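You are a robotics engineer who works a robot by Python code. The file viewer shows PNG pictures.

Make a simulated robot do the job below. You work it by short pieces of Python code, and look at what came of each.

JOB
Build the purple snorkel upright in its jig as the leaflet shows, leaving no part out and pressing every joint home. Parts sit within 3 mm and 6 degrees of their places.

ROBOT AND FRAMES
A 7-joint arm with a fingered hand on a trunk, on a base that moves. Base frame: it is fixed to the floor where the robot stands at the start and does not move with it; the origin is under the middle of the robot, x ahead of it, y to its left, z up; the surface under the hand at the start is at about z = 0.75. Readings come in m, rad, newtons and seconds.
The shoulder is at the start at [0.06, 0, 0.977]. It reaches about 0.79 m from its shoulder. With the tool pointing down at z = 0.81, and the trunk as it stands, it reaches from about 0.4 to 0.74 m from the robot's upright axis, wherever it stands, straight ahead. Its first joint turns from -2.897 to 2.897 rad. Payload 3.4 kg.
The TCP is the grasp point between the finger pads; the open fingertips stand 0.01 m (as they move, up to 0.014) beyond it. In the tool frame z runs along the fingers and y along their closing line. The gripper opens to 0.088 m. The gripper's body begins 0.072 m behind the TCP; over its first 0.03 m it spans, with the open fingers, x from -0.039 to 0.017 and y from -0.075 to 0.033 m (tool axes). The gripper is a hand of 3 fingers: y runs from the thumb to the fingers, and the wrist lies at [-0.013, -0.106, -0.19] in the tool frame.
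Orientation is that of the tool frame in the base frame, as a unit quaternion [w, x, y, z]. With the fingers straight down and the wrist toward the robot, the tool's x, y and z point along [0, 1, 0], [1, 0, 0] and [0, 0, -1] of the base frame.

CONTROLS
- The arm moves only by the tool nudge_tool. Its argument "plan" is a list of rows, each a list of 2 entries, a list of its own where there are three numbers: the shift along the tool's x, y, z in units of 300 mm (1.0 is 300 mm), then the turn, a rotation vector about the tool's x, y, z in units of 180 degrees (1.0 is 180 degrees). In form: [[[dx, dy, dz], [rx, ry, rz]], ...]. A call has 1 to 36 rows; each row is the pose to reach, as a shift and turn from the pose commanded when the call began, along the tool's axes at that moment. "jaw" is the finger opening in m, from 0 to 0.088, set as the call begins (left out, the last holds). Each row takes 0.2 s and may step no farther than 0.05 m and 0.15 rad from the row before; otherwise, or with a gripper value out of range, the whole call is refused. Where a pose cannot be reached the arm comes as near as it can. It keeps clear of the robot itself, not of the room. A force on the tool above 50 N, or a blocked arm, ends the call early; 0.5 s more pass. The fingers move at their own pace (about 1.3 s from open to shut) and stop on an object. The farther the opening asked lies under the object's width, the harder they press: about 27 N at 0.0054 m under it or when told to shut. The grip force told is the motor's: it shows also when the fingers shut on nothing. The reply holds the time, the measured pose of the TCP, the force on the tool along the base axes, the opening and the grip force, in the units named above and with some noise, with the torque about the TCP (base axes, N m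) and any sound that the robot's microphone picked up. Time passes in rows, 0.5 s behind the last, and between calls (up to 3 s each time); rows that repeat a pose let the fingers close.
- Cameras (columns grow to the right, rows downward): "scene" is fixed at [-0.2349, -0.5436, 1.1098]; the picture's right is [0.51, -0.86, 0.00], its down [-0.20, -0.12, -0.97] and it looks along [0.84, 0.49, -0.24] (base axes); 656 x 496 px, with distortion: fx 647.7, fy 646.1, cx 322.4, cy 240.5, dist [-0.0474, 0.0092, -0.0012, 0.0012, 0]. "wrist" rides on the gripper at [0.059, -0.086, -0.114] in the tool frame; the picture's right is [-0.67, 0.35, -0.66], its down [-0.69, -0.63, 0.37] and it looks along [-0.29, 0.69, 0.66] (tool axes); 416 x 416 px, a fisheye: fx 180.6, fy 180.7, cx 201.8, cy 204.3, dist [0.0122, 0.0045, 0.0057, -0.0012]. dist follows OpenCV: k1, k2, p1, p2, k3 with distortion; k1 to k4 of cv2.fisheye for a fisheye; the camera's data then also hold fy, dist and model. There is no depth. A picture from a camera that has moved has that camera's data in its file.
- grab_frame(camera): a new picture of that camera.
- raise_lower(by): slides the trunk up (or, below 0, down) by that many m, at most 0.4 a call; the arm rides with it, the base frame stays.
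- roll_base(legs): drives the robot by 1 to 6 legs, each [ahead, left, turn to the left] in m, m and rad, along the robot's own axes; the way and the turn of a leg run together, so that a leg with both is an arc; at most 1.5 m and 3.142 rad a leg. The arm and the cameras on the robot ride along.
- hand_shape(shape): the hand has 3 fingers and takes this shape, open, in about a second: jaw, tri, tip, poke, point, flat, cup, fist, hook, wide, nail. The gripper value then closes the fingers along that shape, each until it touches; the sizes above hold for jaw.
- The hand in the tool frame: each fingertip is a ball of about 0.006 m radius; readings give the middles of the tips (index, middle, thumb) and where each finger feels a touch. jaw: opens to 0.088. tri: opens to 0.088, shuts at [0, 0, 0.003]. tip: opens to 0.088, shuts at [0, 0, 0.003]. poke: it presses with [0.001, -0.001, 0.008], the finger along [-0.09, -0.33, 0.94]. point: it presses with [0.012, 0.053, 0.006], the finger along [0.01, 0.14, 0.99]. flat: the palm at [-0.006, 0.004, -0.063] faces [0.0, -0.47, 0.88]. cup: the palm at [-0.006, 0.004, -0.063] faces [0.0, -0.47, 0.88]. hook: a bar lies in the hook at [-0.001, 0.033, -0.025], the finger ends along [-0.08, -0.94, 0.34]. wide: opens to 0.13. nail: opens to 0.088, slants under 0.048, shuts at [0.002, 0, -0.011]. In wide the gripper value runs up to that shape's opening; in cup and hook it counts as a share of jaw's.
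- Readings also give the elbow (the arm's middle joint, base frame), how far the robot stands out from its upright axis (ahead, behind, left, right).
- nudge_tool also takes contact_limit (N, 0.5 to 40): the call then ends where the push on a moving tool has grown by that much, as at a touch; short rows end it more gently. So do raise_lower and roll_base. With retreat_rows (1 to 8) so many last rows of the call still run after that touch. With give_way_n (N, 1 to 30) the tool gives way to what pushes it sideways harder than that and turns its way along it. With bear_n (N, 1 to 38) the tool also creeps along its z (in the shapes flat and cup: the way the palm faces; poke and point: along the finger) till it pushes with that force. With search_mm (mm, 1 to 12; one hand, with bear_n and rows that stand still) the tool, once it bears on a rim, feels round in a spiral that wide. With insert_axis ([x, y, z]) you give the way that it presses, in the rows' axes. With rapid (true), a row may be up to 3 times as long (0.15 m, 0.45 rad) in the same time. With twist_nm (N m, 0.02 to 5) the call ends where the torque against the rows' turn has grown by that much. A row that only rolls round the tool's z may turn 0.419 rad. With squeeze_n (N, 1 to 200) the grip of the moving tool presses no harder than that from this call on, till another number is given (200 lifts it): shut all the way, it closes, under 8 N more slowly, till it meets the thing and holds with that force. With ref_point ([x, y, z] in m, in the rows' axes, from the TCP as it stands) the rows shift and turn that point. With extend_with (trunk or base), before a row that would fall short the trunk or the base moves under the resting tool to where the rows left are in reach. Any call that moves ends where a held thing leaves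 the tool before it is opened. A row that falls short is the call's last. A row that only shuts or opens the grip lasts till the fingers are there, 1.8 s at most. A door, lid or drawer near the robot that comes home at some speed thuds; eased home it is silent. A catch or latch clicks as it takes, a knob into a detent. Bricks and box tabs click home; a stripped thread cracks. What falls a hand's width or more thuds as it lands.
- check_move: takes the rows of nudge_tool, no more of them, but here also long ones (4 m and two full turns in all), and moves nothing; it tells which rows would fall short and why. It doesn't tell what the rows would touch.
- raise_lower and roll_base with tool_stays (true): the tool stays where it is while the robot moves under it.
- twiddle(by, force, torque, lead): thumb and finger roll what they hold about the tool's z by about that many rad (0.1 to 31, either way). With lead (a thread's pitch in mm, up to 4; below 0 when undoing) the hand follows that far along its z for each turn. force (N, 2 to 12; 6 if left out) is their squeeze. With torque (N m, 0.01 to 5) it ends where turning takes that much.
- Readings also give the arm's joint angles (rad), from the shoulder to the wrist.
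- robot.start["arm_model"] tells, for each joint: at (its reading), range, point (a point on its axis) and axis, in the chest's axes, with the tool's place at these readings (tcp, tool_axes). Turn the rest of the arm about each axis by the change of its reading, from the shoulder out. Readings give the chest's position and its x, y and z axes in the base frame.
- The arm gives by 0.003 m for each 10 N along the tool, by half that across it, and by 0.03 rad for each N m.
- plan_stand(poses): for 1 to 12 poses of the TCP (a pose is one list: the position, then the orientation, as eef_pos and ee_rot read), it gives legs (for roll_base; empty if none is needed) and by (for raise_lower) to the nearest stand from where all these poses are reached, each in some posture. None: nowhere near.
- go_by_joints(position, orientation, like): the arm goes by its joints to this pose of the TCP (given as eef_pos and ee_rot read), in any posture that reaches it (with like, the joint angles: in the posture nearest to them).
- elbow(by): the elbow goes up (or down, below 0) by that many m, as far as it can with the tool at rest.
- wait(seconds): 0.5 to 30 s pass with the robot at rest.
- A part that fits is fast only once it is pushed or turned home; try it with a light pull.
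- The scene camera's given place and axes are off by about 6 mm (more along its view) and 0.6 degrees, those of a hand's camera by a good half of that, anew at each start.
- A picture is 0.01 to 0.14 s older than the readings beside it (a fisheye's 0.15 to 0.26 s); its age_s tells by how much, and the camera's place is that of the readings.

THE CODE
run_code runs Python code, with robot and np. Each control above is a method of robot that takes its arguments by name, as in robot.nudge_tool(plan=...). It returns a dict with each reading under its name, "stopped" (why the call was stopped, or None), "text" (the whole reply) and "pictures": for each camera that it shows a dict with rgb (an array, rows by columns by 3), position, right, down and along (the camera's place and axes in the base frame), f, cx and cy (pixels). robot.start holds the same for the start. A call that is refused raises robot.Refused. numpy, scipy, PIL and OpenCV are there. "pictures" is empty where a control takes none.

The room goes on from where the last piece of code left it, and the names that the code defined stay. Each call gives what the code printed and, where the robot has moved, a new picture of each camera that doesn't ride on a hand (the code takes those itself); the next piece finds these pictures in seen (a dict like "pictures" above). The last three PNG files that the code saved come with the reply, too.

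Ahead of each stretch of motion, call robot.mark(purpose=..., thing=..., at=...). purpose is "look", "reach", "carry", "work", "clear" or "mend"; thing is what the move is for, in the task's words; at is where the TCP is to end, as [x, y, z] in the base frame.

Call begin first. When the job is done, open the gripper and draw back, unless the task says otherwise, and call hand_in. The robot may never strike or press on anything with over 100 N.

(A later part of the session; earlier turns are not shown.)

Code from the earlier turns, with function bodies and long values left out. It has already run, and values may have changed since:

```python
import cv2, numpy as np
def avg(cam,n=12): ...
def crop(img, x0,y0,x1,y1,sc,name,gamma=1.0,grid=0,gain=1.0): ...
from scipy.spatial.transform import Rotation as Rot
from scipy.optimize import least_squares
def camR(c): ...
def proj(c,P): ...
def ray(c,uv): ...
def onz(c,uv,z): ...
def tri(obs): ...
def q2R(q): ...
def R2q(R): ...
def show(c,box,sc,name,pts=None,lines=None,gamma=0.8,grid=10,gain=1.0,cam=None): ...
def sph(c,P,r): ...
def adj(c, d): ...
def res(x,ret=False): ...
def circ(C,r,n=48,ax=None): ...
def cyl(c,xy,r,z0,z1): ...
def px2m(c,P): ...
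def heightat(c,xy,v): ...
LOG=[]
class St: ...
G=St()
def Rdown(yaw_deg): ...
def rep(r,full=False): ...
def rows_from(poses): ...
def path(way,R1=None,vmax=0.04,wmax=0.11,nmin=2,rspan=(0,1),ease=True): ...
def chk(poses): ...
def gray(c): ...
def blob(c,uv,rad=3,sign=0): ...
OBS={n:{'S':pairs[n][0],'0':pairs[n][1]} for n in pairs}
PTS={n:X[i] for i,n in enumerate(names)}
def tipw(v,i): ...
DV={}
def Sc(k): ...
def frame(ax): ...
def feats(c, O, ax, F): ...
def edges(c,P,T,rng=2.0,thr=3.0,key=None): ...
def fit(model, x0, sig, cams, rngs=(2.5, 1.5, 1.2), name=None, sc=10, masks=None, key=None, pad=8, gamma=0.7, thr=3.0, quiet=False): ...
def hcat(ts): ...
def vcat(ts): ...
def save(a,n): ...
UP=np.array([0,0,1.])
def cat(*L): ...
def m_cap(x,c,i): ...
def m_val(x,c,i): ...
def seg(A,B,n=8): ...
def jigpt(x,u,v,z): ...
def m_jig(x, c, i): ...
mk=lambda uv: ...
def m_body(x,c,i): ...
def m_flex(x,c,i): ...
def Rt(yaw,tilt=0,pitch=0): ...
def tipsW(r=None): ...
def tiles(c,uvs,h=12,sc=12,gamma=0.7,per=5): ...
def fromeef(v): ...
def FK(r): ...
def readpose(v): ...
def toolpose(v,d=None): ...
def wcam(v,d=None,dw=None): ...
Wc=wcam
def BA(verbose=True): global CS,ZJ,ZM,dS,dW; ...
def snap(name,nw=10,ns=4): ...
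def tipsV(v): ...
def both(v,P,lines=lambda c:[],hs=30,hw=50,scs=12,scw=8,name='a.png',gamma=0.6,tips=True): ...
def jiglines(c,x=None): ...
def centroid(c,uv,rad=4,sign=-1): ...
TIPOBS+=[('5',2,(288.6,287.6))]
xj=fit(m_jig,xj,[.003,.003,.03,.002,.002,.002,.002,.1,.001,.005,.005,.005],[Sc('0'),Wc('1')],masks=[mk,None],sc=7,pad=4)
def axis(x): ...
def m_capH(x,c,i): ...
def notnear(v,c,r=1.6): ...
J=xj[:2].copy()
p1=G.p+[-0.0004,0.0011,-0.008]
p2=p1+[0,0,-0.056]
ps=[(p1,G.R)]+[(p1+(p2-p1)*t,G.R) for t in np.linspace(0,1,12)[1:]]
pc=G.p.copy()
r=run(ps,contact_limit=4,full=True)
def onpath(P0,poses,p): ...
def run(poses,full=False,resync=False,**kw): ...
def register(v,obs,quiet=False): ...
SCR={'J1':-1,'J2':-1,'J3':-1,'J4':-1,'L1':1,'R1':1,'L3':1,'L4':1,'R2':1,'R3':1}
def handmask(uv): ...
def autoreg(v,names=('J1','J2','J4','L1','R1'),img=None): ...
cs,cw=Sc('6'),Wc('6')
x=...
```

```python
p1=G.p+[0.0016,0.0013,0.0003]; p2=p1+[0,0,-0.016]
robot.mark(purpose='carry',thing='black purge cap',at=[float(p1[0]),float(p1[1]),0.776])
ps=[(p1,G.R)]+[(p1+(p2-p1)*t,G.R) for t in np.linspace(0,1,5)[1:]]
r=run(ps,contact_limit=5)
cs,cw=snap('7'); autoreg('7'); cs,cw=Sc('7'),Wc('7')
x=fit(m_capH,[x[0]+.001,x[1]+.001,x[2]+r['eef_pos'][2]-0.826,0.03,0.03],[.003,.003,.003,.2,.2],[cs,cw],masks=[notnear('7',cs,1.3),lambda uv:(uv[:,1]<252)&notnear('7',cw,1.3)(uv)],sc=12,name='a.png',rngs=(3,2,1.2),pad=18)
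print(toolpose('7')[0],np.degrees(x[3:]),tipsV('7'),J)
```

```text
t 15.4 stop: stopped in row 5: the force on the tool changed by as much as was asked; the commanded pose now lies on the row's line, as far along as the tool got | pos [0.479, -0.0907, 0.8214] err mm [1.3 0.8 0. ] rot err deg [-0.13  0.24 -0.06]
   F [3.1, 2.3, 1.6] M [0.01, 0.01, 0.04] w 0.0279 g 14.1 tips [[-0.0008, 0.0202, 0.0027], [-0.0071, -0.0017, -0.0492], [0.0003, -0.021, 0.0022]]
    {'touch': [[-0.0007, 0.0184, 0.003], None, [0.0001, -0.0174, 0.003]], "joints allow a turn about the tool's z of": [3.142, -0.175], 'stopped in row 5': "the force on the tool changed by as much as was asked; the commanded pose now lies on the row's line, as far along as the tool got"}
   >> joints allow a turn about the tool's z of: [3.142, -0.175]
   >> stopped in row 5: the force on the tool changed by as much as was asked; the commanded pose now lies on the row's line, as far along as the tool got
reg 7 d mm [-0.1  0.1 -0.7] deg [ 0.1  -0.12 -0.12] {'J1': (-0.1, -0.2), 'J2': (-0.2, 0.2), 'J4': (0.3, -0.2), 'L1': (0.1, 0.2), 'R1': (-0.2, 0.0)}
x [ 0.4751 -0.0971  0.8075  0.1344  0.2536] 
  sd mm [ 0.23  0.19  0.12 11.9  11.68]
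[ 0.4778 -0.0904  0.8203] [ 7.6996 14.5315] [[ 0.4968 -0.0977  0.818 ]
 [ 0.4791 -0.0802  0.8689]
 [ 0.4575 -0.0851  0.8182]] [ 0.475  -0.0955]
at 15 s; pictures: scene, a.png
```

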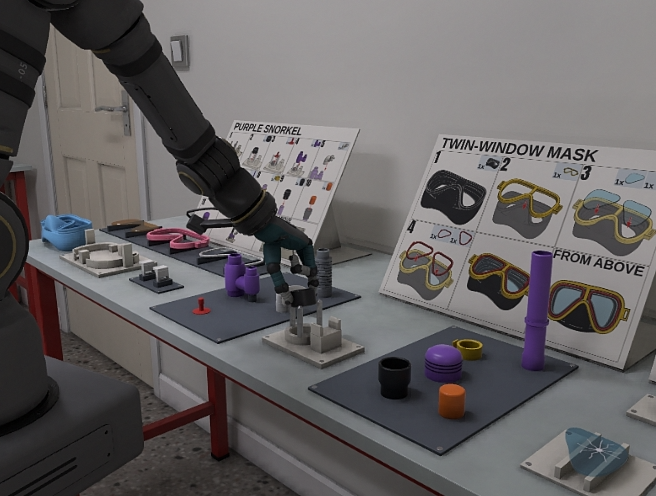

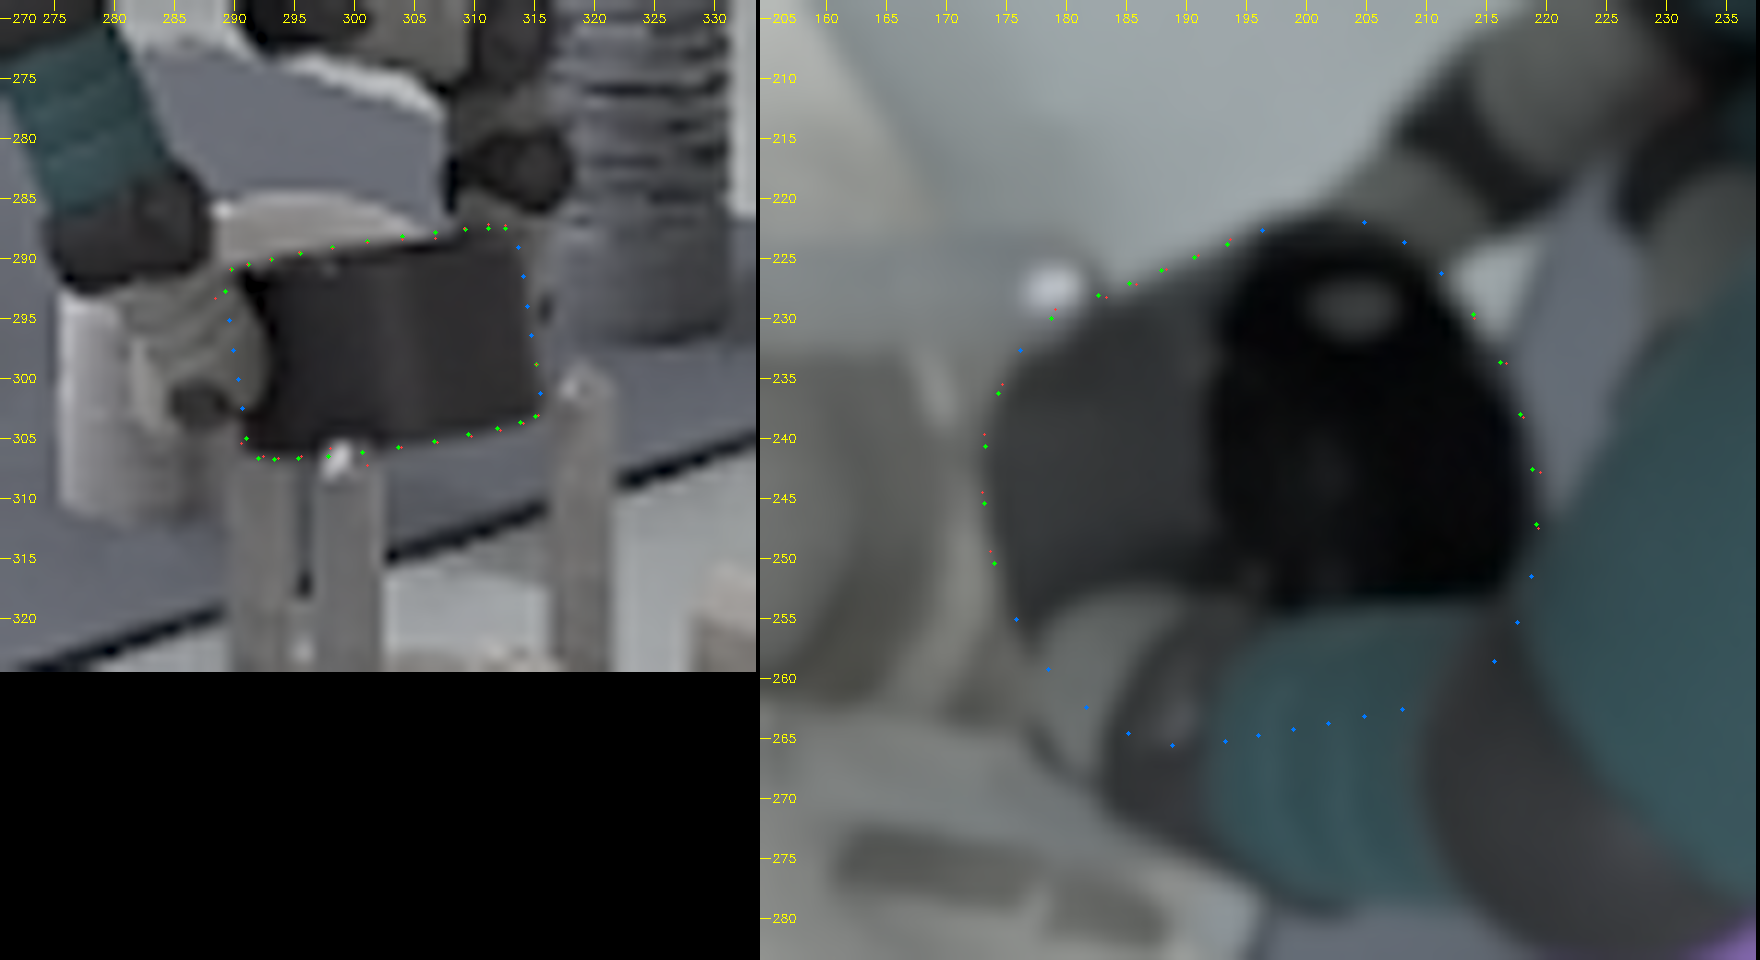

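```python
def rep(r,full=False):
    G.last=r; LOG.append({k:v for k,v in r.items() if k!='pictures'})
    if full: print(r['text']); return
    R=q2R(r['ee_rot'])
    print('t',r['t'],'| pos',r['eef_pos'],'err mm',((np.array(r['eef_pos'])-G.p)*1000).round(1),'rot err deg',np.degrees(Rot.from_matrix(R@G.R.T).as_rotvec()).round(2))
    skip=('t:','eef_pos','ee_rot','shape','elbow','joints allow','trunk travel','robot x','stands out','chest ')
    print('   '+' | '.join(l for l in r['text'].split('\n') if not l.startswith(skip)))
def run(poses,full=False,resync=False,**kw):
    P0=G.p.copy()
    r=robot.nudge_tool(plan=rows_from(poses),**kw)
    if resync: G.p=np.array(r['eef_pos']); G.R=poses[-1][1].copy()
    elif r['stopped']: G.p,G.R=onpath(P0,poses,np.array(r['eef_pos']))
    else: G.p=poses[-1][0].copy(); G.R=poses[-1][1].copy()
    rep(r,full); return r
T=[]
for v in '567':
    cs,cw=Sc(v),Wc(v)
    T.append(vcat([show(cs,(283,280,327,320),11,None,gamma=0.8,gain=1.3,grid=5),show(cw,(135,210,205,290),7,None,gamma=1.0,gain=1.5,grid=5)]))
save(hcat(T),'a.png')
PIN={}
tl=[]
for n,a in(('p1',np.pi),('p2',-xj[7]),('p3',xj[7])):
    P=jigpt(xj,xj[6]*np.cos(a),xj[6]*np.sin(a),0); print(n,P,PTS[n])
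cams=[Sc('0'),Wc('5'),Wc('6'),Wc('7')]
for n,a,zz in(('p1',np.pi,(0.772,0.788)),('p2',-xj[7],(0.795,0.806))):
    P=jigpt(xj,xj[6]*np.cos(a),xj[6]*np.sin(a),0)
    PIN[n]=fit(lambda x,c,i:feats(c,np.array([x[0],x[1],0]),UP,[('side',x[2],*(zz if i==0 else (0.778,0.80)),8)]),[P[0],P[1],0.004],[.002,.002,.001],cams,sc=8,thr=1.5); tl.append(fit.tile)
save(vcat(tl),'b.png')
```

```text
p1 [ 0.4813 -0.0737  0.    ] [ 0.4814 -0.0735  0.8132]
p2 [ 0.454  -0.1041  0.    ] [ 0.4541 -0.1034  0.8134]
p3 [ 0.4882 -0.1139  0.    ] [ 0.4882 -0.1132  0.8134]
x [ 0.4815 -0.0737  0.004 ] 
  sd mm [0.09 0.13 0.05]
x [ 0.4545 -0.1037  0.0042] 
  sd mm [0.06 0.14 0.05]
at 15 s; pictures: a.png, b.png
```

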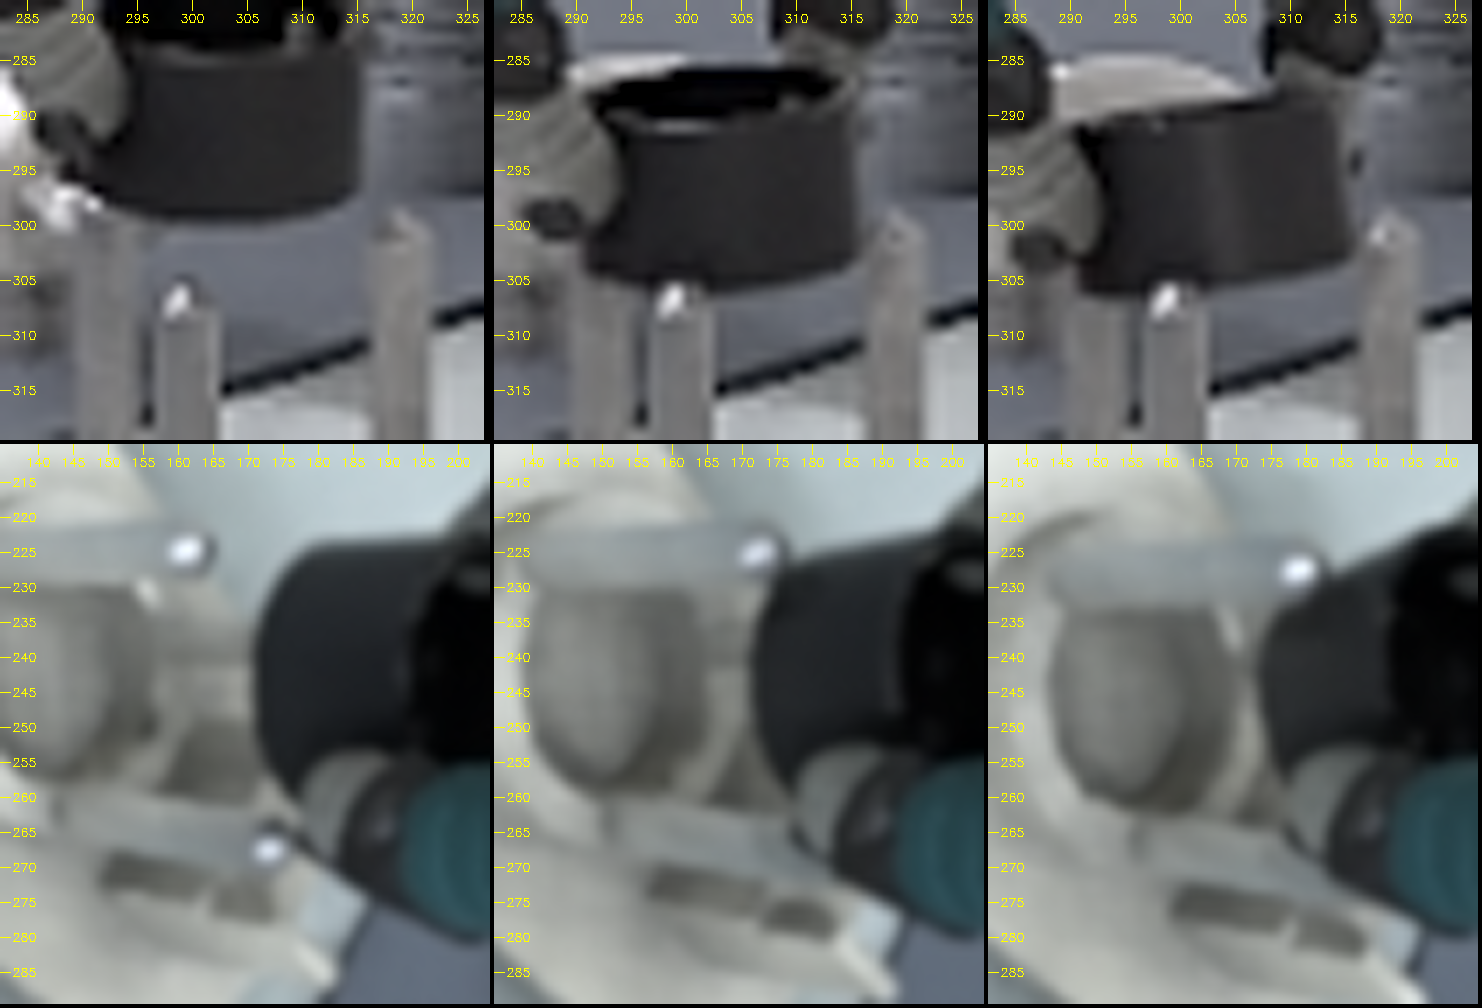

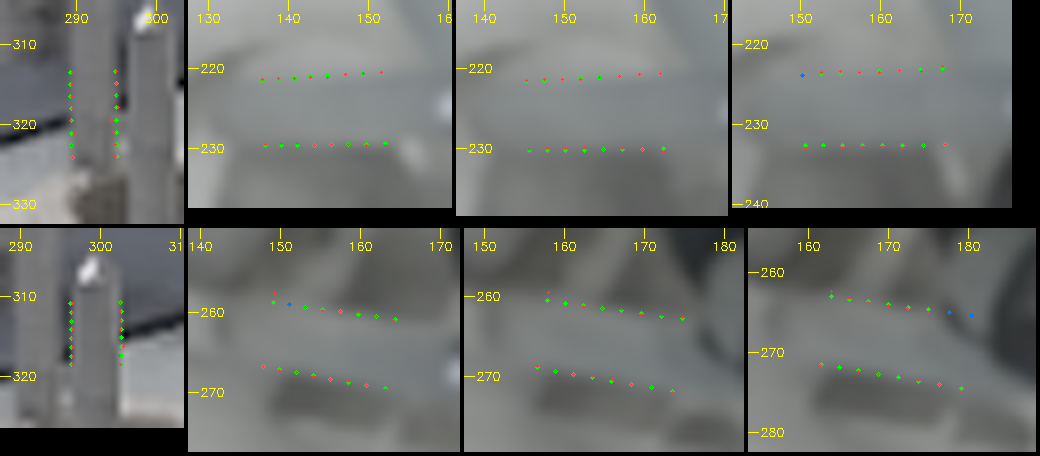

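```python
p0_=G.p.copy()
robot.mark(purpose='mend',thing='black purge cap',at=(p0_+[-0.0005,-0.002,0.011]).tolist())
ps=[(p0_+d,G.R) for d in np.array([[-0.0004,-0.0009,0.002],[-0.0009,-0.0022,0.004],[-0.0014,-0.0038,0.0058],[-0.0012,-0.0035,0.008],[-0.0003,-0.0015,0.011]])]
r=run(ps)
cs,cw=snap('8'); autoreg('8'); cs,cw=Sc('8'),Wc('8')
def fitcap(v,x0,name='a.png'):
    cs,cw=Sc(v),Wc(v)
    x=fit(m_capH,x0,[.003,.003,.003,.2,.2],[cs,cw],masks=[notnear(v,cs,1.3),lambda uv:(uv[:,1]<252)&notnear(v,cw,1.3)(uv)],sc=12,name=name,rngs=(3,2,1.2),pad=14)
    print('tool',toolpose(v)[0],'tilt',np.degrees(x[3:]),'tips mid',tipsV(v)[[0,2]].mean(0)); return x
x=fitcap('8',[0.476,-0.096,0.817,0.06,0.12])
```

```text
t 17.0 | pos [0.4767, -0.0942, 0.8319] err mm [-0.7 -1.2 -0.5] rot err deg [-0.21  0.16 -0.11]
   ft_force: [0.3, 0.9, -0.5] | moment: [0.02, 0.02, 0.0] | gripper_width: 0.0278 | grasp_force: 5.9 | fingertips: [[0.0002, 0.0195, 0.003], [-0.0071, -0.0017, -0.0492], [-0.0008, -0.0213, 0.0025]] | touch: [[-0.0015, 0.0169, 0.0032], -, [-0.0022, -0.0185, 0.0021]] | joint angles: [0.115, 0.243, 0.079, 2.159, -1.295, 0.459, 1.244]
reg 8 d mm [-0.3  0.5 -0.2] deg [ 0.03 -0.04 -0.02] {'J1': (-0.2, -0.1), 'J4': (0.2, -0.0), 'L1': (0.0, 0.1), 'R1': (-0.1, 0.0)}
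x [ 0.4732 -0.1022  0.8175  0.0889  0.2149] 
  sd mm [ 0.21  0.22  0.13 12.34 13.03]
tool [ 0.476  -0.094   0.8317] tilt [ 5.0956 12.3113] tips mid [ 0.4748 -0.0949  0.8293]
at 17 s; pictures: scene, a.png
```

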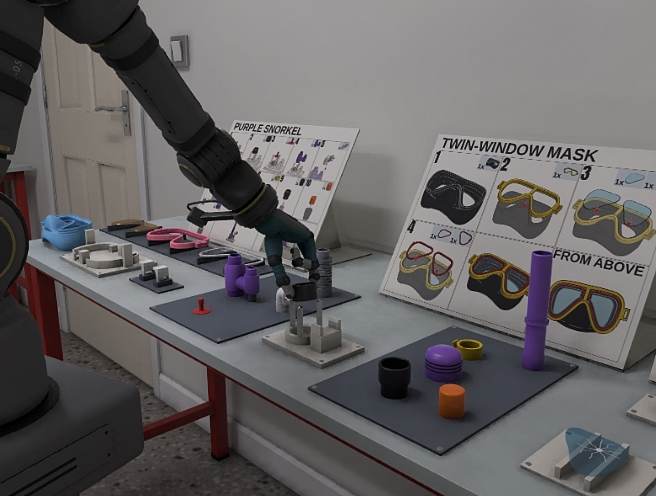

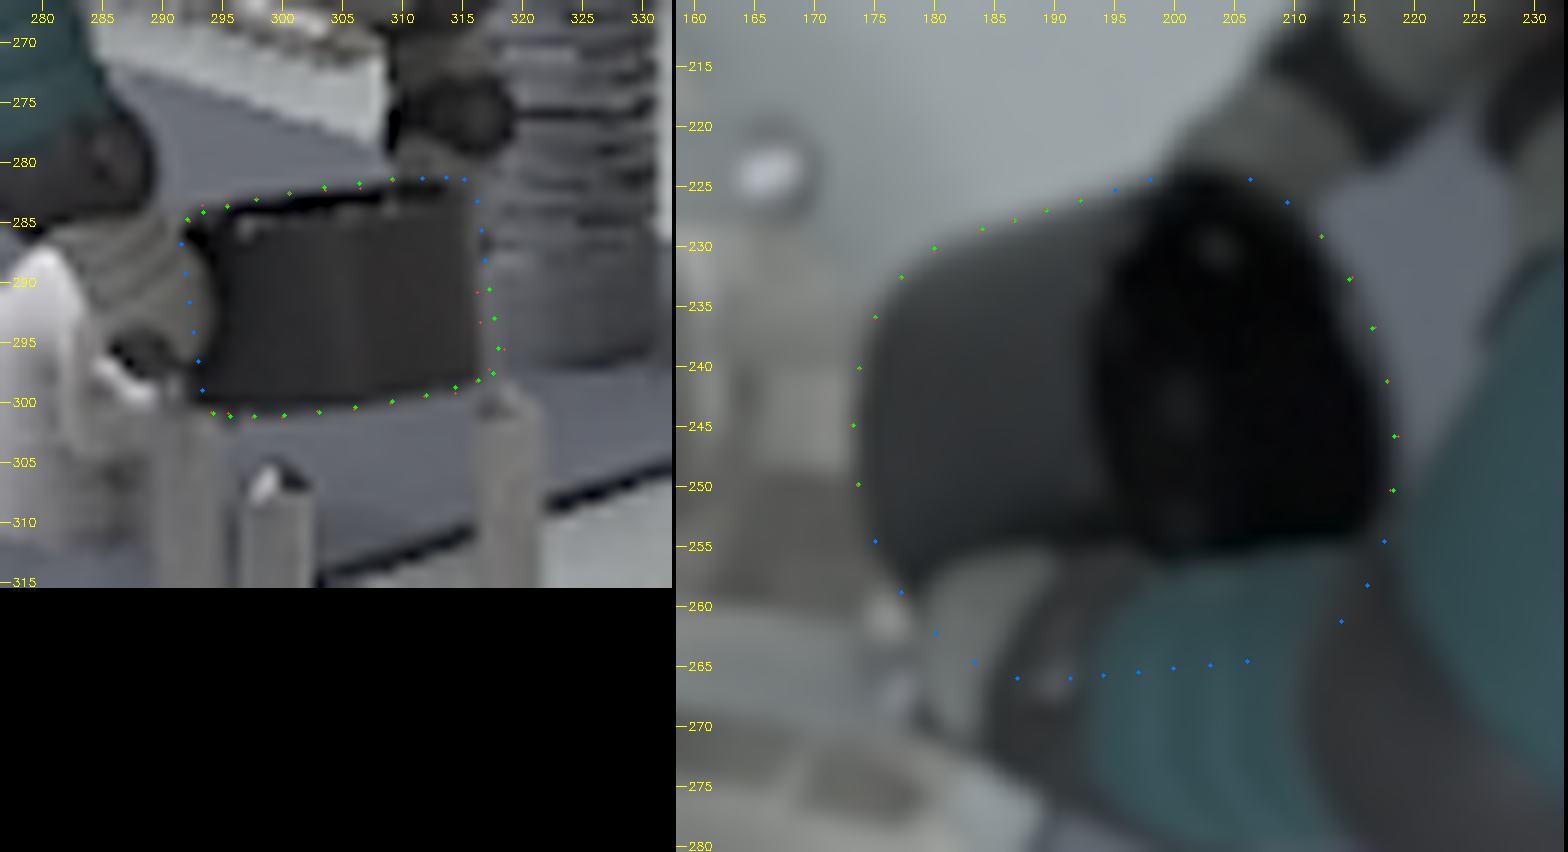

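```python
kdark=lambda im:40*np.log(np.clip(im.mean(2),22,75))
def m_capB(x,c,i):
    F=[('side',0.0171,0.002,0.019,8),('near',0.0171,0,80)]
    if i==1: F+=[('far',0.0171,0.0208,60)]
    return feats(c,x[:3],axis(x),F)
def fitcap(v,x0,name='a.png'):
    cs,cw=Sc(v),Wc(v); tp=tipsV(v); ut=proj(cs,tp[2])[0]
    x=fit(m_capB,x0,[.003,.003,.003,.2,.2],[cs,cw],masks=[lambda uv:np.linalg.norm(uv-ut,axis=1)>5.5,lambda uv:(uv[:,1]<255)&notnear(v,cw,1.0)(uv)],sc=14,name=name,rngs=(2,1.5,1.0),pad=8,key=kdark,thr=1.5)
    p,R=toolpose(v)
    print('tool',p,'tilt',np.degrees(x[3:]),'tips mid',tp[[0,2]].mean(0),'cap mid in tool',R.T@(x[:3]+0.012*axis(x)-p)); return x
x=fitcap('8',[0.4725,-0.1008,0.8175,0.09,0.2]); t8=fit.tile
x5=fitcap('5',[0.4755,-0.0965,0.8206,-0.03,-0.02]); t5=fit.tile
x7=fitcap('7',[0.4751,-0.0971,0.8075,0.13,0.25]); t7=fit.tile
save(vcat([t8,t5]),'a.png')
```

```text
x [ 0.4716 -0.1008  0.8187  0.0544  0.1564] 
  sd mm [ 0.2   0.27  0.16 16.19 18.85]
tool [ 0.476  -0.094   0.8317] tilt [3.1149 8.9636] tips mid [ 0.4748 -0.0949  0.8293] cap mid in tool [-0.0051 -0.0022  0.0031]
x [ 0.4746 -0.0965  0.8214 -0.017  -0.0689] 
  sd mm [ 0.18  0.23  0.18 19.28 17.74]
tool [ 0.4764 -0.0937  0.8379] tilt [-0.9751 -3.9472] tips mid [ 0.4759 -0.093   0.8349] cap mid in tool [-0.0022 -0.0009  0.0056]
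x [ 0.474  -0.0975  0.8079  0.1578  0.2586] 
  sd mm [ 0.19  0.27  0.15 16.01 17.44]
tool [ 0.4778 -0.0904  0.8203] tilt [ 9.0409 14.8192] tips mid [ 0.4772 -0.0914  0.8181] cap mid in tool [-0.0039 -0.0008  0.0024]
at 17 s; pictures: a.png
```

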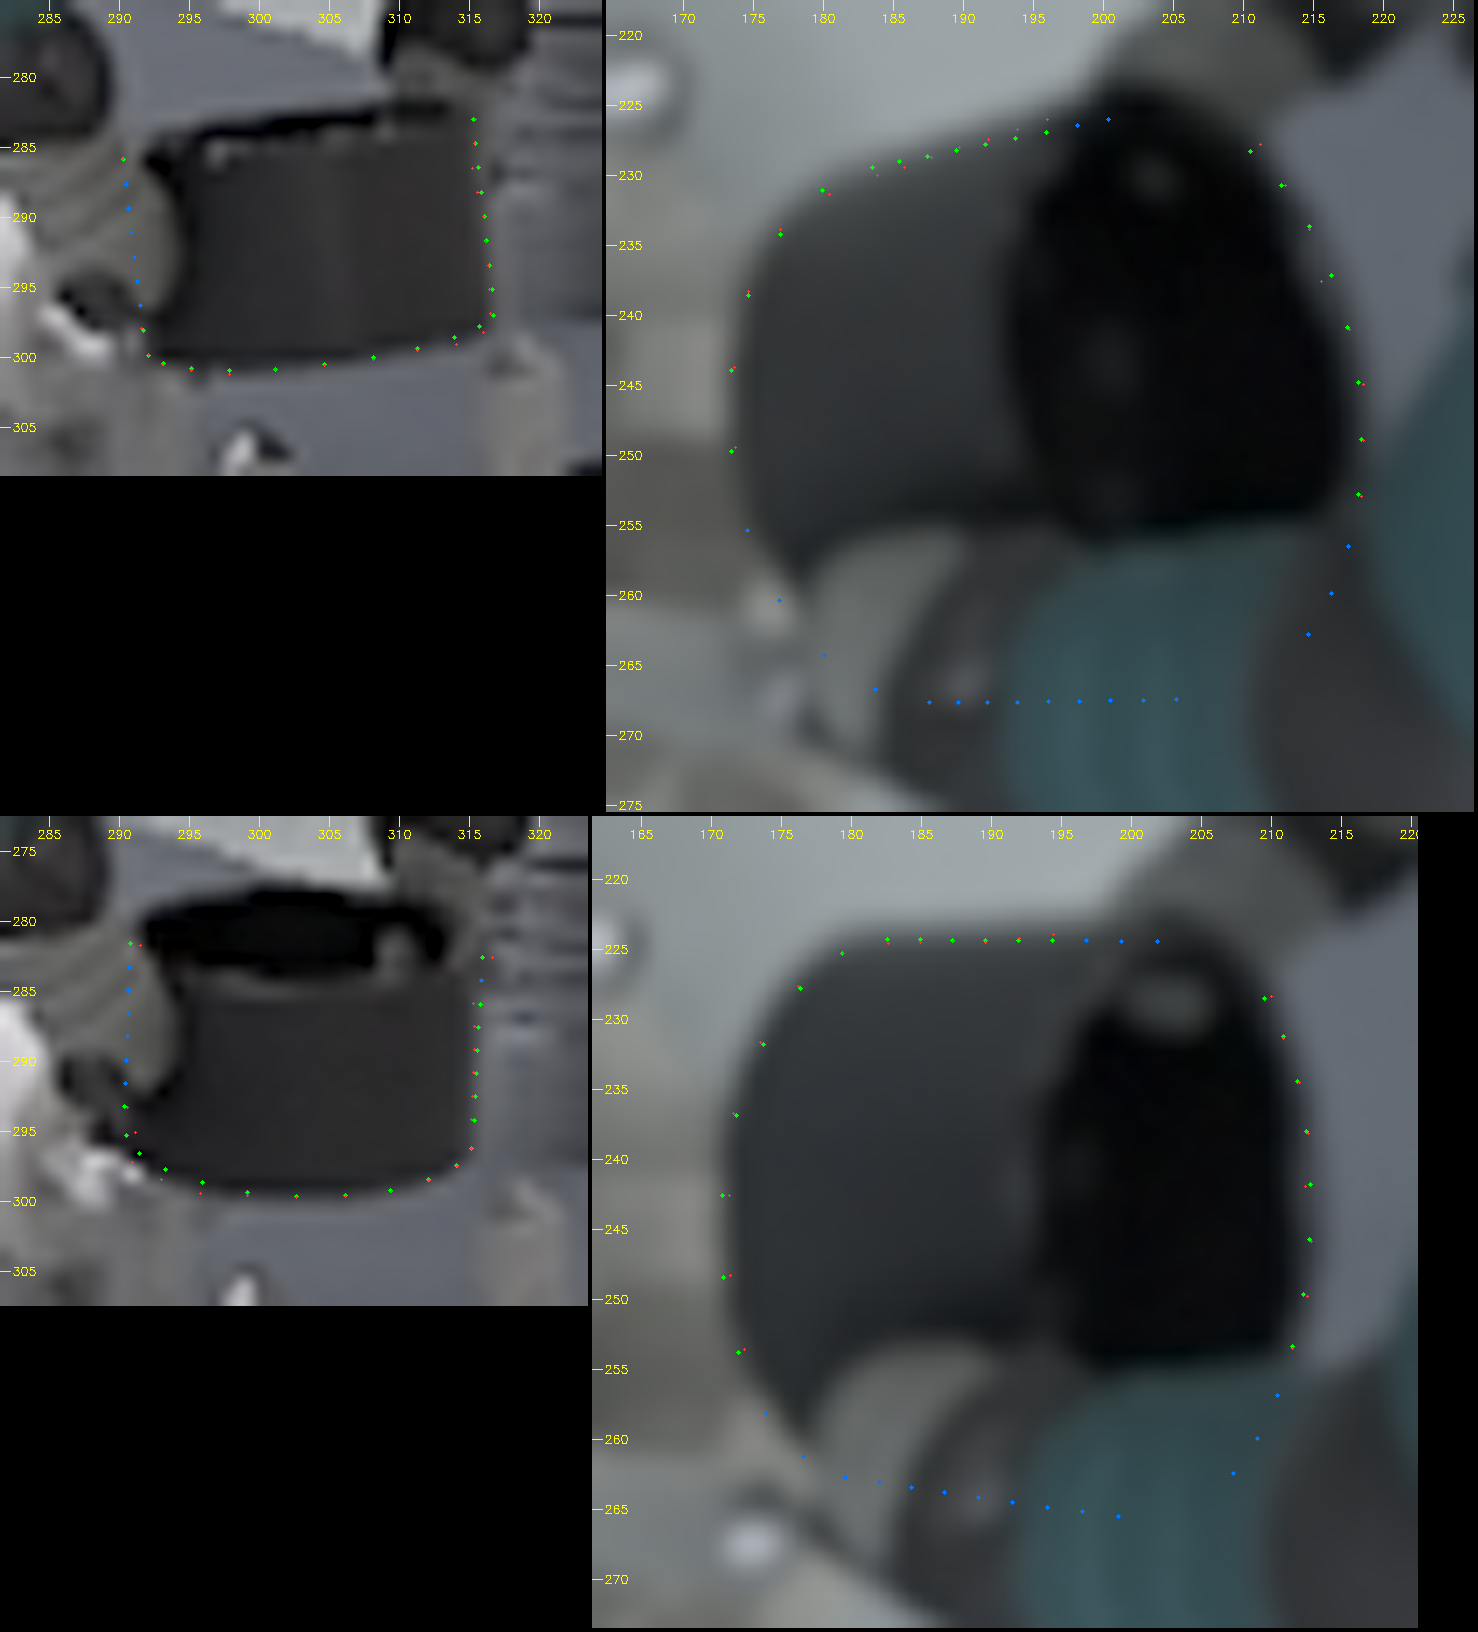

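```python
def levelR(ax): 
    ax=np.asarray(ax,float)/np.linalg.norm(ax); w=np.cross(ax,UP); s=np.linalg.norm(w)
    return Rot.from_rotvec(w/max(s,1e-12)*np.arcsin(s)).as_matrix()
mid=np.array([0.4735,-0.0991,0.8297]); print(proj(Sc('8'),mid))
J=np.array([0.4752,-0.0953])
Q=levelR([np.tan(np.radians(5.5)),np.tan(np.radians(12.2)),1])
pt,Rtrue=toolpose('8')
newp=np.array([J[0],J[1],0.830])+Q@(pt-mid)
d=newp-pt; print(d)
robot.mark(purpose='mend',thing='black purge cap',at=newp.tolist())
r=run(path([G.p+d+(pt-G.p)*0.5],Q@G.R,wmax=0.08,nmin=3))
cs,cw=snap('9'); autoreg('9')
def m_capB(x,c,i):
    F=[('side',0.0171,0.002,0.019,8),('near',0.0171,0,80),('far',0.0171,0.0208,60)]
    return feats(c,x[:3],axis(x),F)
def fitcap(v,x0,name='a.png'):
    cs,cw=Sc(v),Wc(v); tp=tipsV(v); ut=proj(cs,tp[2])[0]; ui=proj(cs,tp[0])[0]
    x=fit(m_capB,x0,[.003,.003,.003,.2,.2],[cs,cw],masks=[lambda uv:(np.linalg.norm(uv-ut,axis=1)>5.5)&(np.linalg.norm(uv-ui,axis=1)>4),lambda uv:(uv[:,1]<255)&notnear(v,cw,1.0)(uv)],sc=14,name=name,rngs=(1.5,1.0,1.0),pad=12)
    p,R=toolpose(v)
    print('tool',p,'tilt',np.degrees(x[3:]),'tips mid',tp[[0,2]].mean(0),'cap mid in tool',R.T@(x[:3]+0.012*axis(x)-p)); return x
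x=fitcap('9',[J[0],J[1],0.818,0,0])
```

```text
[[303.9793 289.7848]]
[0.0014 0.0032 0.0016]
t 18.4 | pos [0.4792, -0.0913, 0.8333] err mm [ 1.1 -1.1 -0.3] rot err deg [-0.22 -0.02 -0.21]
   ft_force: [-0.5, 0.5, 0.7] | moment: [0.0, 0.03, -0.02] | gripper_width: 0.0276 | grasp_force: 5.9 | fingertips: [[0.0002, 0.0195, 0.003], [-0.0071, -0.0017, -0.0492], [-0.0008, -0.0213, 0.0025]] | touch: [[-0.0016, 0.0158, 0.0032], -, [-0.0019, -0.0178, 0.0026]] | joint angles: [0.218, 0.188, 0.059, 2.21, -1.192, 0.199, 1.206]
reg 9 d mm [-1.  -0.5 -0.1] deg [ 0.    0.02 -0.04] {'J1': (-0.1, -0.1), 'J2': (-0.6, -0.2), 'J4': (0.3, 0.1), 'L1': (0.0, 0.1), 'R1': (0.1, 0.2)}
x [ 0.4755 -0.0957  0.8179 -0.     -0.0118] 
  sd mm [ 0.17  0.15  0.12 12.99 12.52]
tool [ 0.4775 -0.0913  0.8333] tilt [-0.0012 -0.6777] tips mid [ 0.4766 -0.0917  0.8306] cap mid in tool [-0.0045 -0.0008  0.004 ]
at 18 s; pictures: scene, a.png
```

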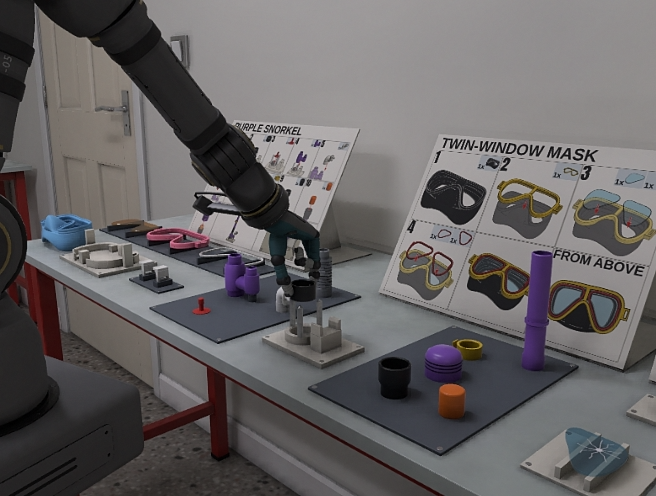

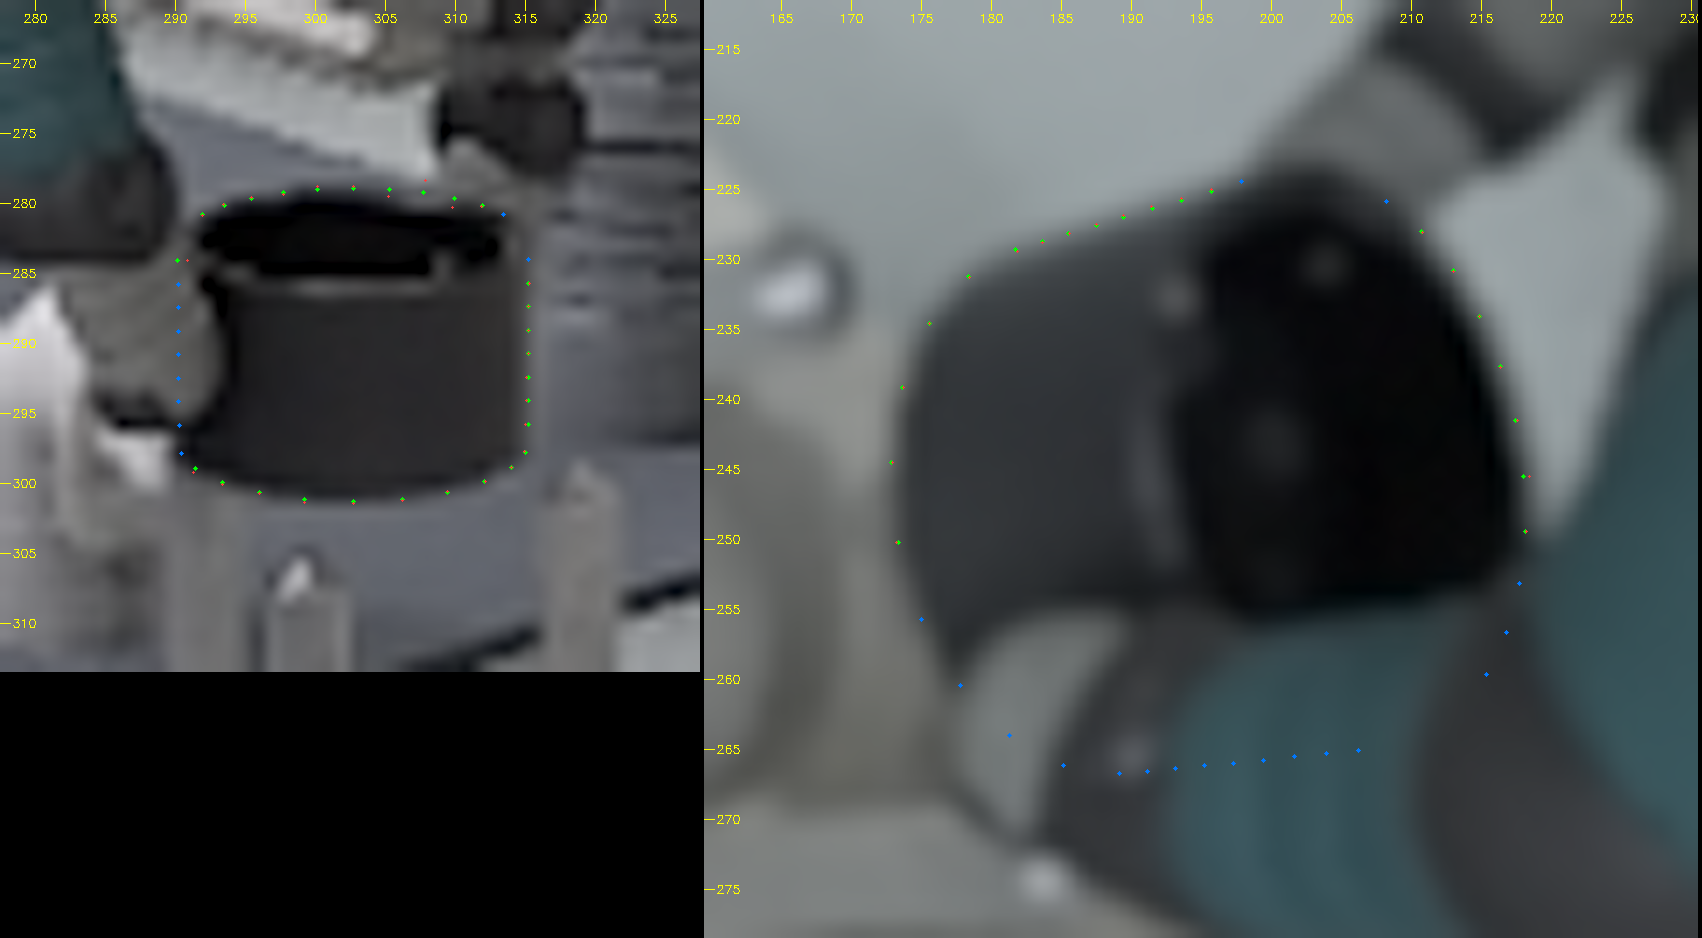

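```python
p1=G.p+[0.0005,0.0006,-0.003]; p2=p1+[0,0,-0.056]
robot.mark(purpose='carry',thing='black purge cap',at=p2.tolist())
ps=[(p1,G.R)]+[(p1+(p2-p1)*t,G.R) for t in np.linspace(0,1,15)[1:]]
r=run(ps,contact_limit=3)
cs,cw=snap('10'); autoreg('10')
x=fitcap('10',[J[0],J[1],0.818+r['eef_pos'][2]-0.8333,0,0],None)
both('10',[J[0],J[1],0.785],lambda c:cyl(c,J,0.017,ZJ,ZJ+0.021)[1:2],hs=40,hw=60,scs=10,scw=7,gamma=0.7,tips=False)
```

```text
t 21.9 | pos [0.4781, -0.0909, 0.7828] err mm [-0.5 -1.3  0. ] rot err deg [-0.22 -0.02 -0.21]
   ft_force: [0.0, 0.2, 0.0] | moment: [-0.03, -0.03, -0.02] | gripper_width: 0.0269 | grasp_force: 8.6 | fingertips: [[-0.0002, 0.0189, 0.0022], [-0.0071, -0.0017, -0.0492], [0.0003, -0.0214, 0.0031]] | touch: [[-0.0009, 0.0159, 0.0028], -, [-0.0013, -0.0175, 0.0016]] | joint angles: [0.201, 0.342, 0.047, 2.222, -2.014, 0.209, 2.044] | stopped in row 15: the force on the tool changed by as much as was asked; the commanded pose now lies on the row's line, as far along as the tool got
reg 10 d mm [ 0.4  1.7 -1. ] deg [ 0.08 -0.11 -0.04] {'J1': (-0.1, -0.1), 'J2': (-0.2, -0.0), 'J4': (0.2, -0.1), 'L1': (0.0, 0.1), 'R1': (-0.0, 0.0)}
x [ 0.4756 -0.0963  0.7679  0.0464  0.0671] 
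  sd mm [ 0.26  0.22  0.15 13.8  15.01]
tool [ 0.4784 -0.0893  0.7814] tilt [2.6566 3.8431] tips mid [ 0.4772 -0.0892  0.7787] cap mid in tool [-0.0063 -0.0005  0.0023]
at 22 s; pictures: scene, a.png
```

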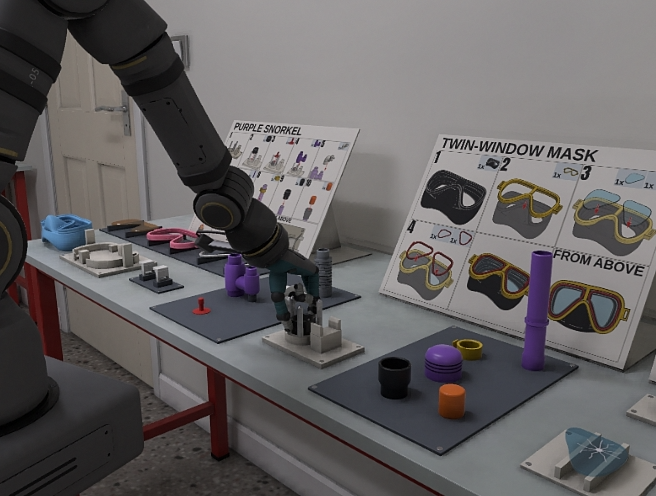

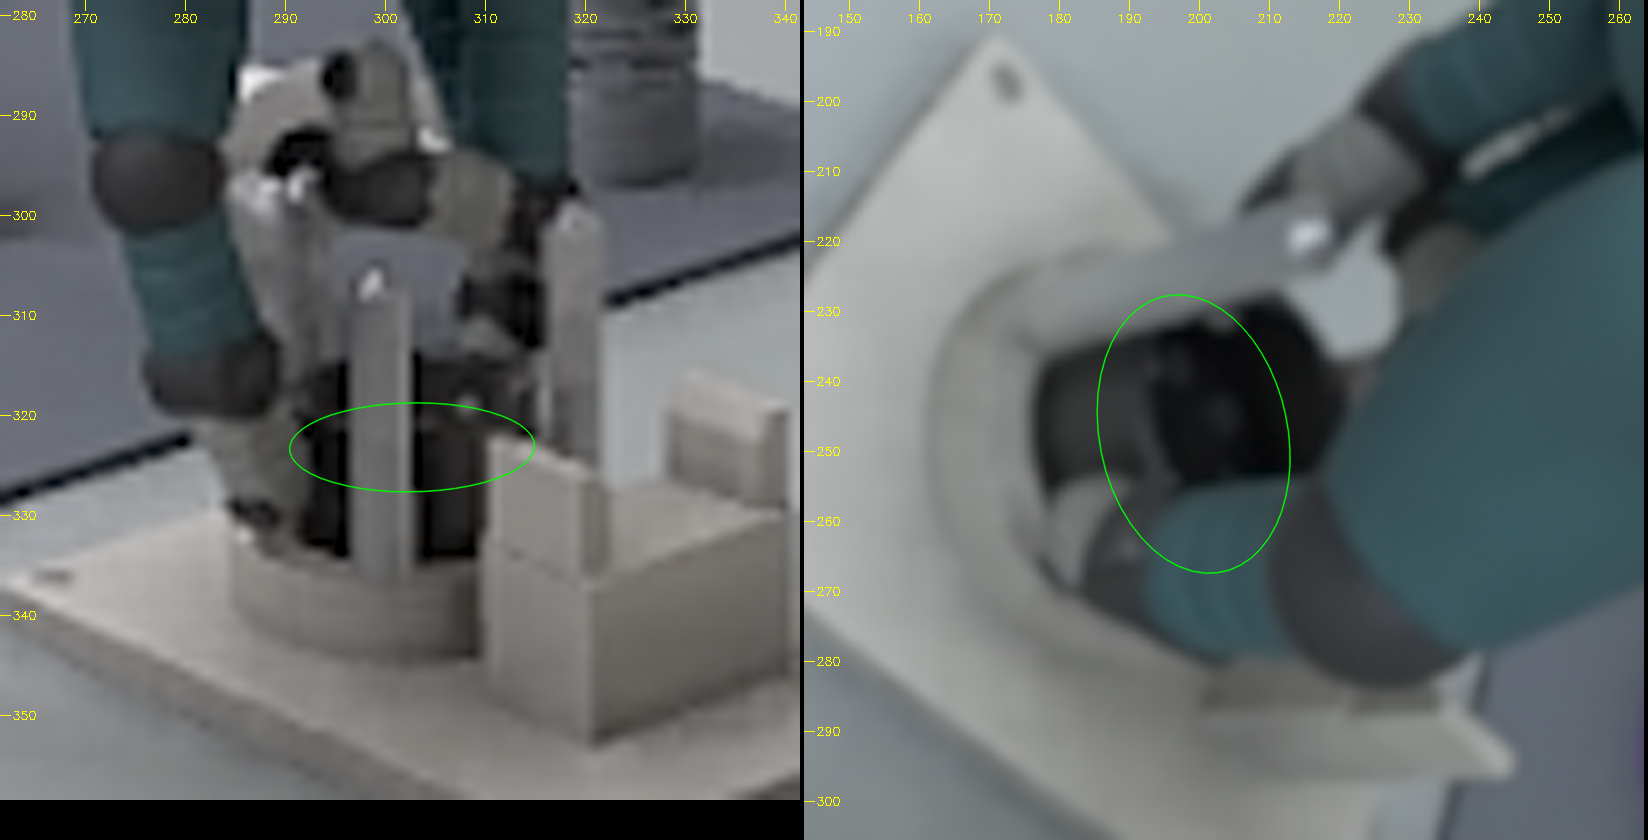

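```python
p1=G.p+[-0.0003,0.0003,-0.001]
robot.mark(purpose='carry',thing='black purge cap',at=(p1+[0,0,-0.005]).tolist())
ps=[(p1+[0,0,-dz],G.R) for dz in (0,0.0015,0.003,0.0045,0.006)]
r=run(ps,contact_limit=3.5)
cs,cw=snap('11'); autoreg('11')
x=fitcap('11',[J[0],J[1],0.7679+r['eef_pos'][2]-0.7828,0.02,0.03],None)
both('11',[J[0],J[1],0.785],lambda c:cyl(c,J,0.017,ZJ,ZJ+0.021)[1:2],hs=30,hw=45,scs=13,scw=9,gamma=0.6,tips=False)
```

```text
t 23.2 | pos [0.4784, -0.0904, 0.7814] err mm [ 0.1 -1.1  0. ] rot err deg [-0.22 -0.02 -0.21]
   ft_force: [0.0, 0.9, 1.7] | moment: [0.0, 0.0, -0.03] | gripper_width: 0.0282 | grasp_force: 11.6 | fingertips: [[0.0014, 0.0192, 0.0023], [-0.0071, -0.0017, -0.0492], [-0.0002, -0.021, 0.0029]] | touch: [[0.0003, 0.0153, 0.003], -, [-0.0003, -0.0174, 0.0029]] | joint angles: [0.209, 0.346, 0.056, 2.224, -2.033, 0.215, 2.059] | stopped in row 4: the force on the tool changed by as much as was asked; the commanded pose now lies on the row's line, as far along as the tool got
reg 11 d mm [ 0.3  0.7 -0.6] deg [ 0.06 -0.13 -0.04] {'J1': (-0.1, -0.2), 'J2': (-0.0, 0.1), 'J4': (0.2, -0.1), 'L1': (0.0, 0.1), 'R1': (-0.1, -0.0)}
x [ 0.4756 -0.0967  0.7676  0.0559  0.0899] 
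  sd mm [ 0.27  0.23  0.16 15.38 16.24]
tool [ 0.4779 -0.0893  0.7807] tilt [3.202  5.1537] tips mid [ 0.4772 -0.0888  0.778 ] cap mid in tool [-0.0063  0.0002  0.0019]
at 23 s; pictures: scene, a.png
```

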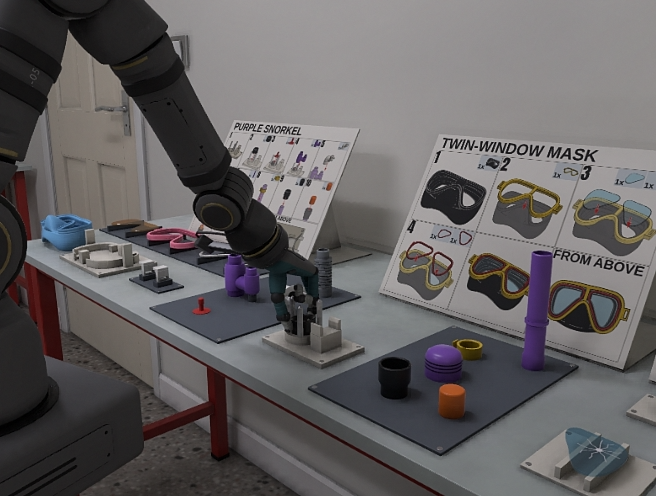

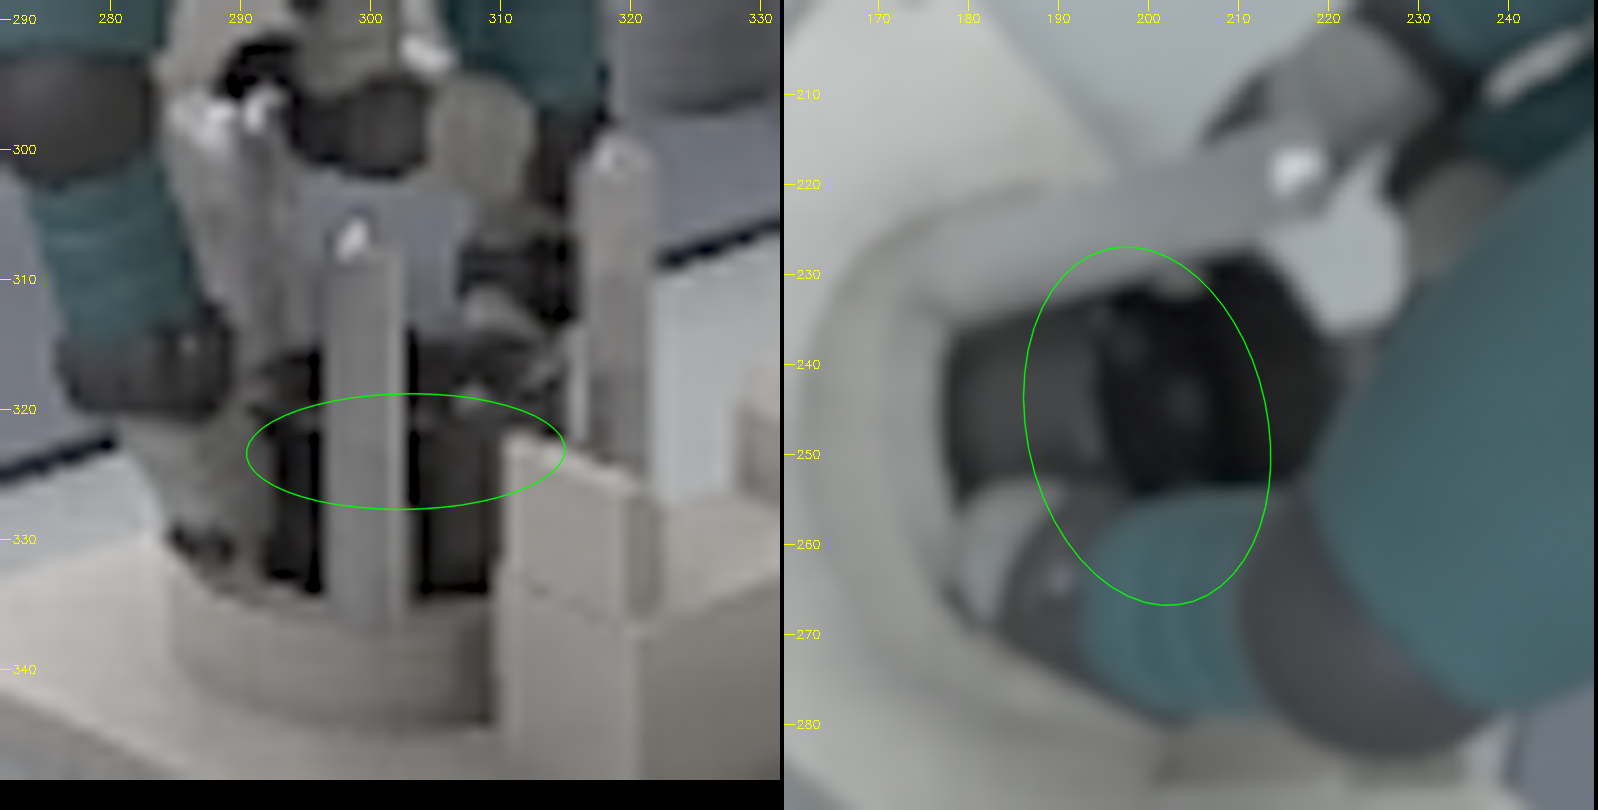

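```python
p1=G.p+[0.0002,0.0015,0.0008]
robot.mark(purpose='carry',thing='black purge cap',at=(p1+[0,0,-0.005]).tolist())
ps=[(p1+[0,0,-dz],G.R) for dz in (0,0.0003,0.0018,0.0033,0.0048,0.0063)]
r=run(ps,contact_limit=4.5)
cs,cw=snap('12'); autoreg('12')
x=fitcap('12',[J[0],J[1],0.7676+r['eef_pos'][2]-0.7814,0.02,0.03],None)
both('12',[J[0],J[1],0.785],lambda c:cyl(c,J,0.017,ZJ,ZJ+0.021)[1:2],hs=30,hw=45,scs=13,scw=9,gamma=0.6,tips=False)
```

```text
t 25.0 | pos [0.4776, -0.0886, 0.7811] err mm [-0.8  0.4 -0.5] rot err deg [-0.22 -0.02 -0.21]
   ft_force: [0.3, -0.3, 2.8] | moment: [-0.01, 0.0, 0.01] | gripper_width: 0.0281 | grasp_force: 10.5 | fingertips: [[0.0006, 0.0188, 0.0033], [-0.0071, -0.0017, -0.0492], [-0.0002, -0.021, 0.0029]] | touch: [[0.0005, 0.0164, 0.0028], -, [-0.0011, -0.0164, 0.0031]] | joint angles: [0.209, 0.346, 0.059, 2.224, -2.03, 0.218, 2.058] | stopped in row 6: the force on the tool changed by as much as was asked; the commanded pose now lies on the row's line, as far along as the tool got
reg 12 d mm [ 0.4 -0.3 -0.8] deg [ 0.04 -0.11 -0.07] {'J1': (-0.1, -0.0), 'J2': (0.1, -0.0), 'J4': (0.2, 0.1), 'R1': (-0.2, -0.0)}
x [ 0.4756 -0.0965  0.7677  0.0529  0.0858] 
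  sd mm [ 0.28  0.24  0.17 15.15 16.09]
tool [ 0.4779 -0.0886  0.7803] tilt [3.0291 4.9141] tips mid [ 0.4769 -0.0885  0.7772] cap mid in tool [-0.0069  0.0003  0.0015]
at 25 s; pictures: scene, a.png
```

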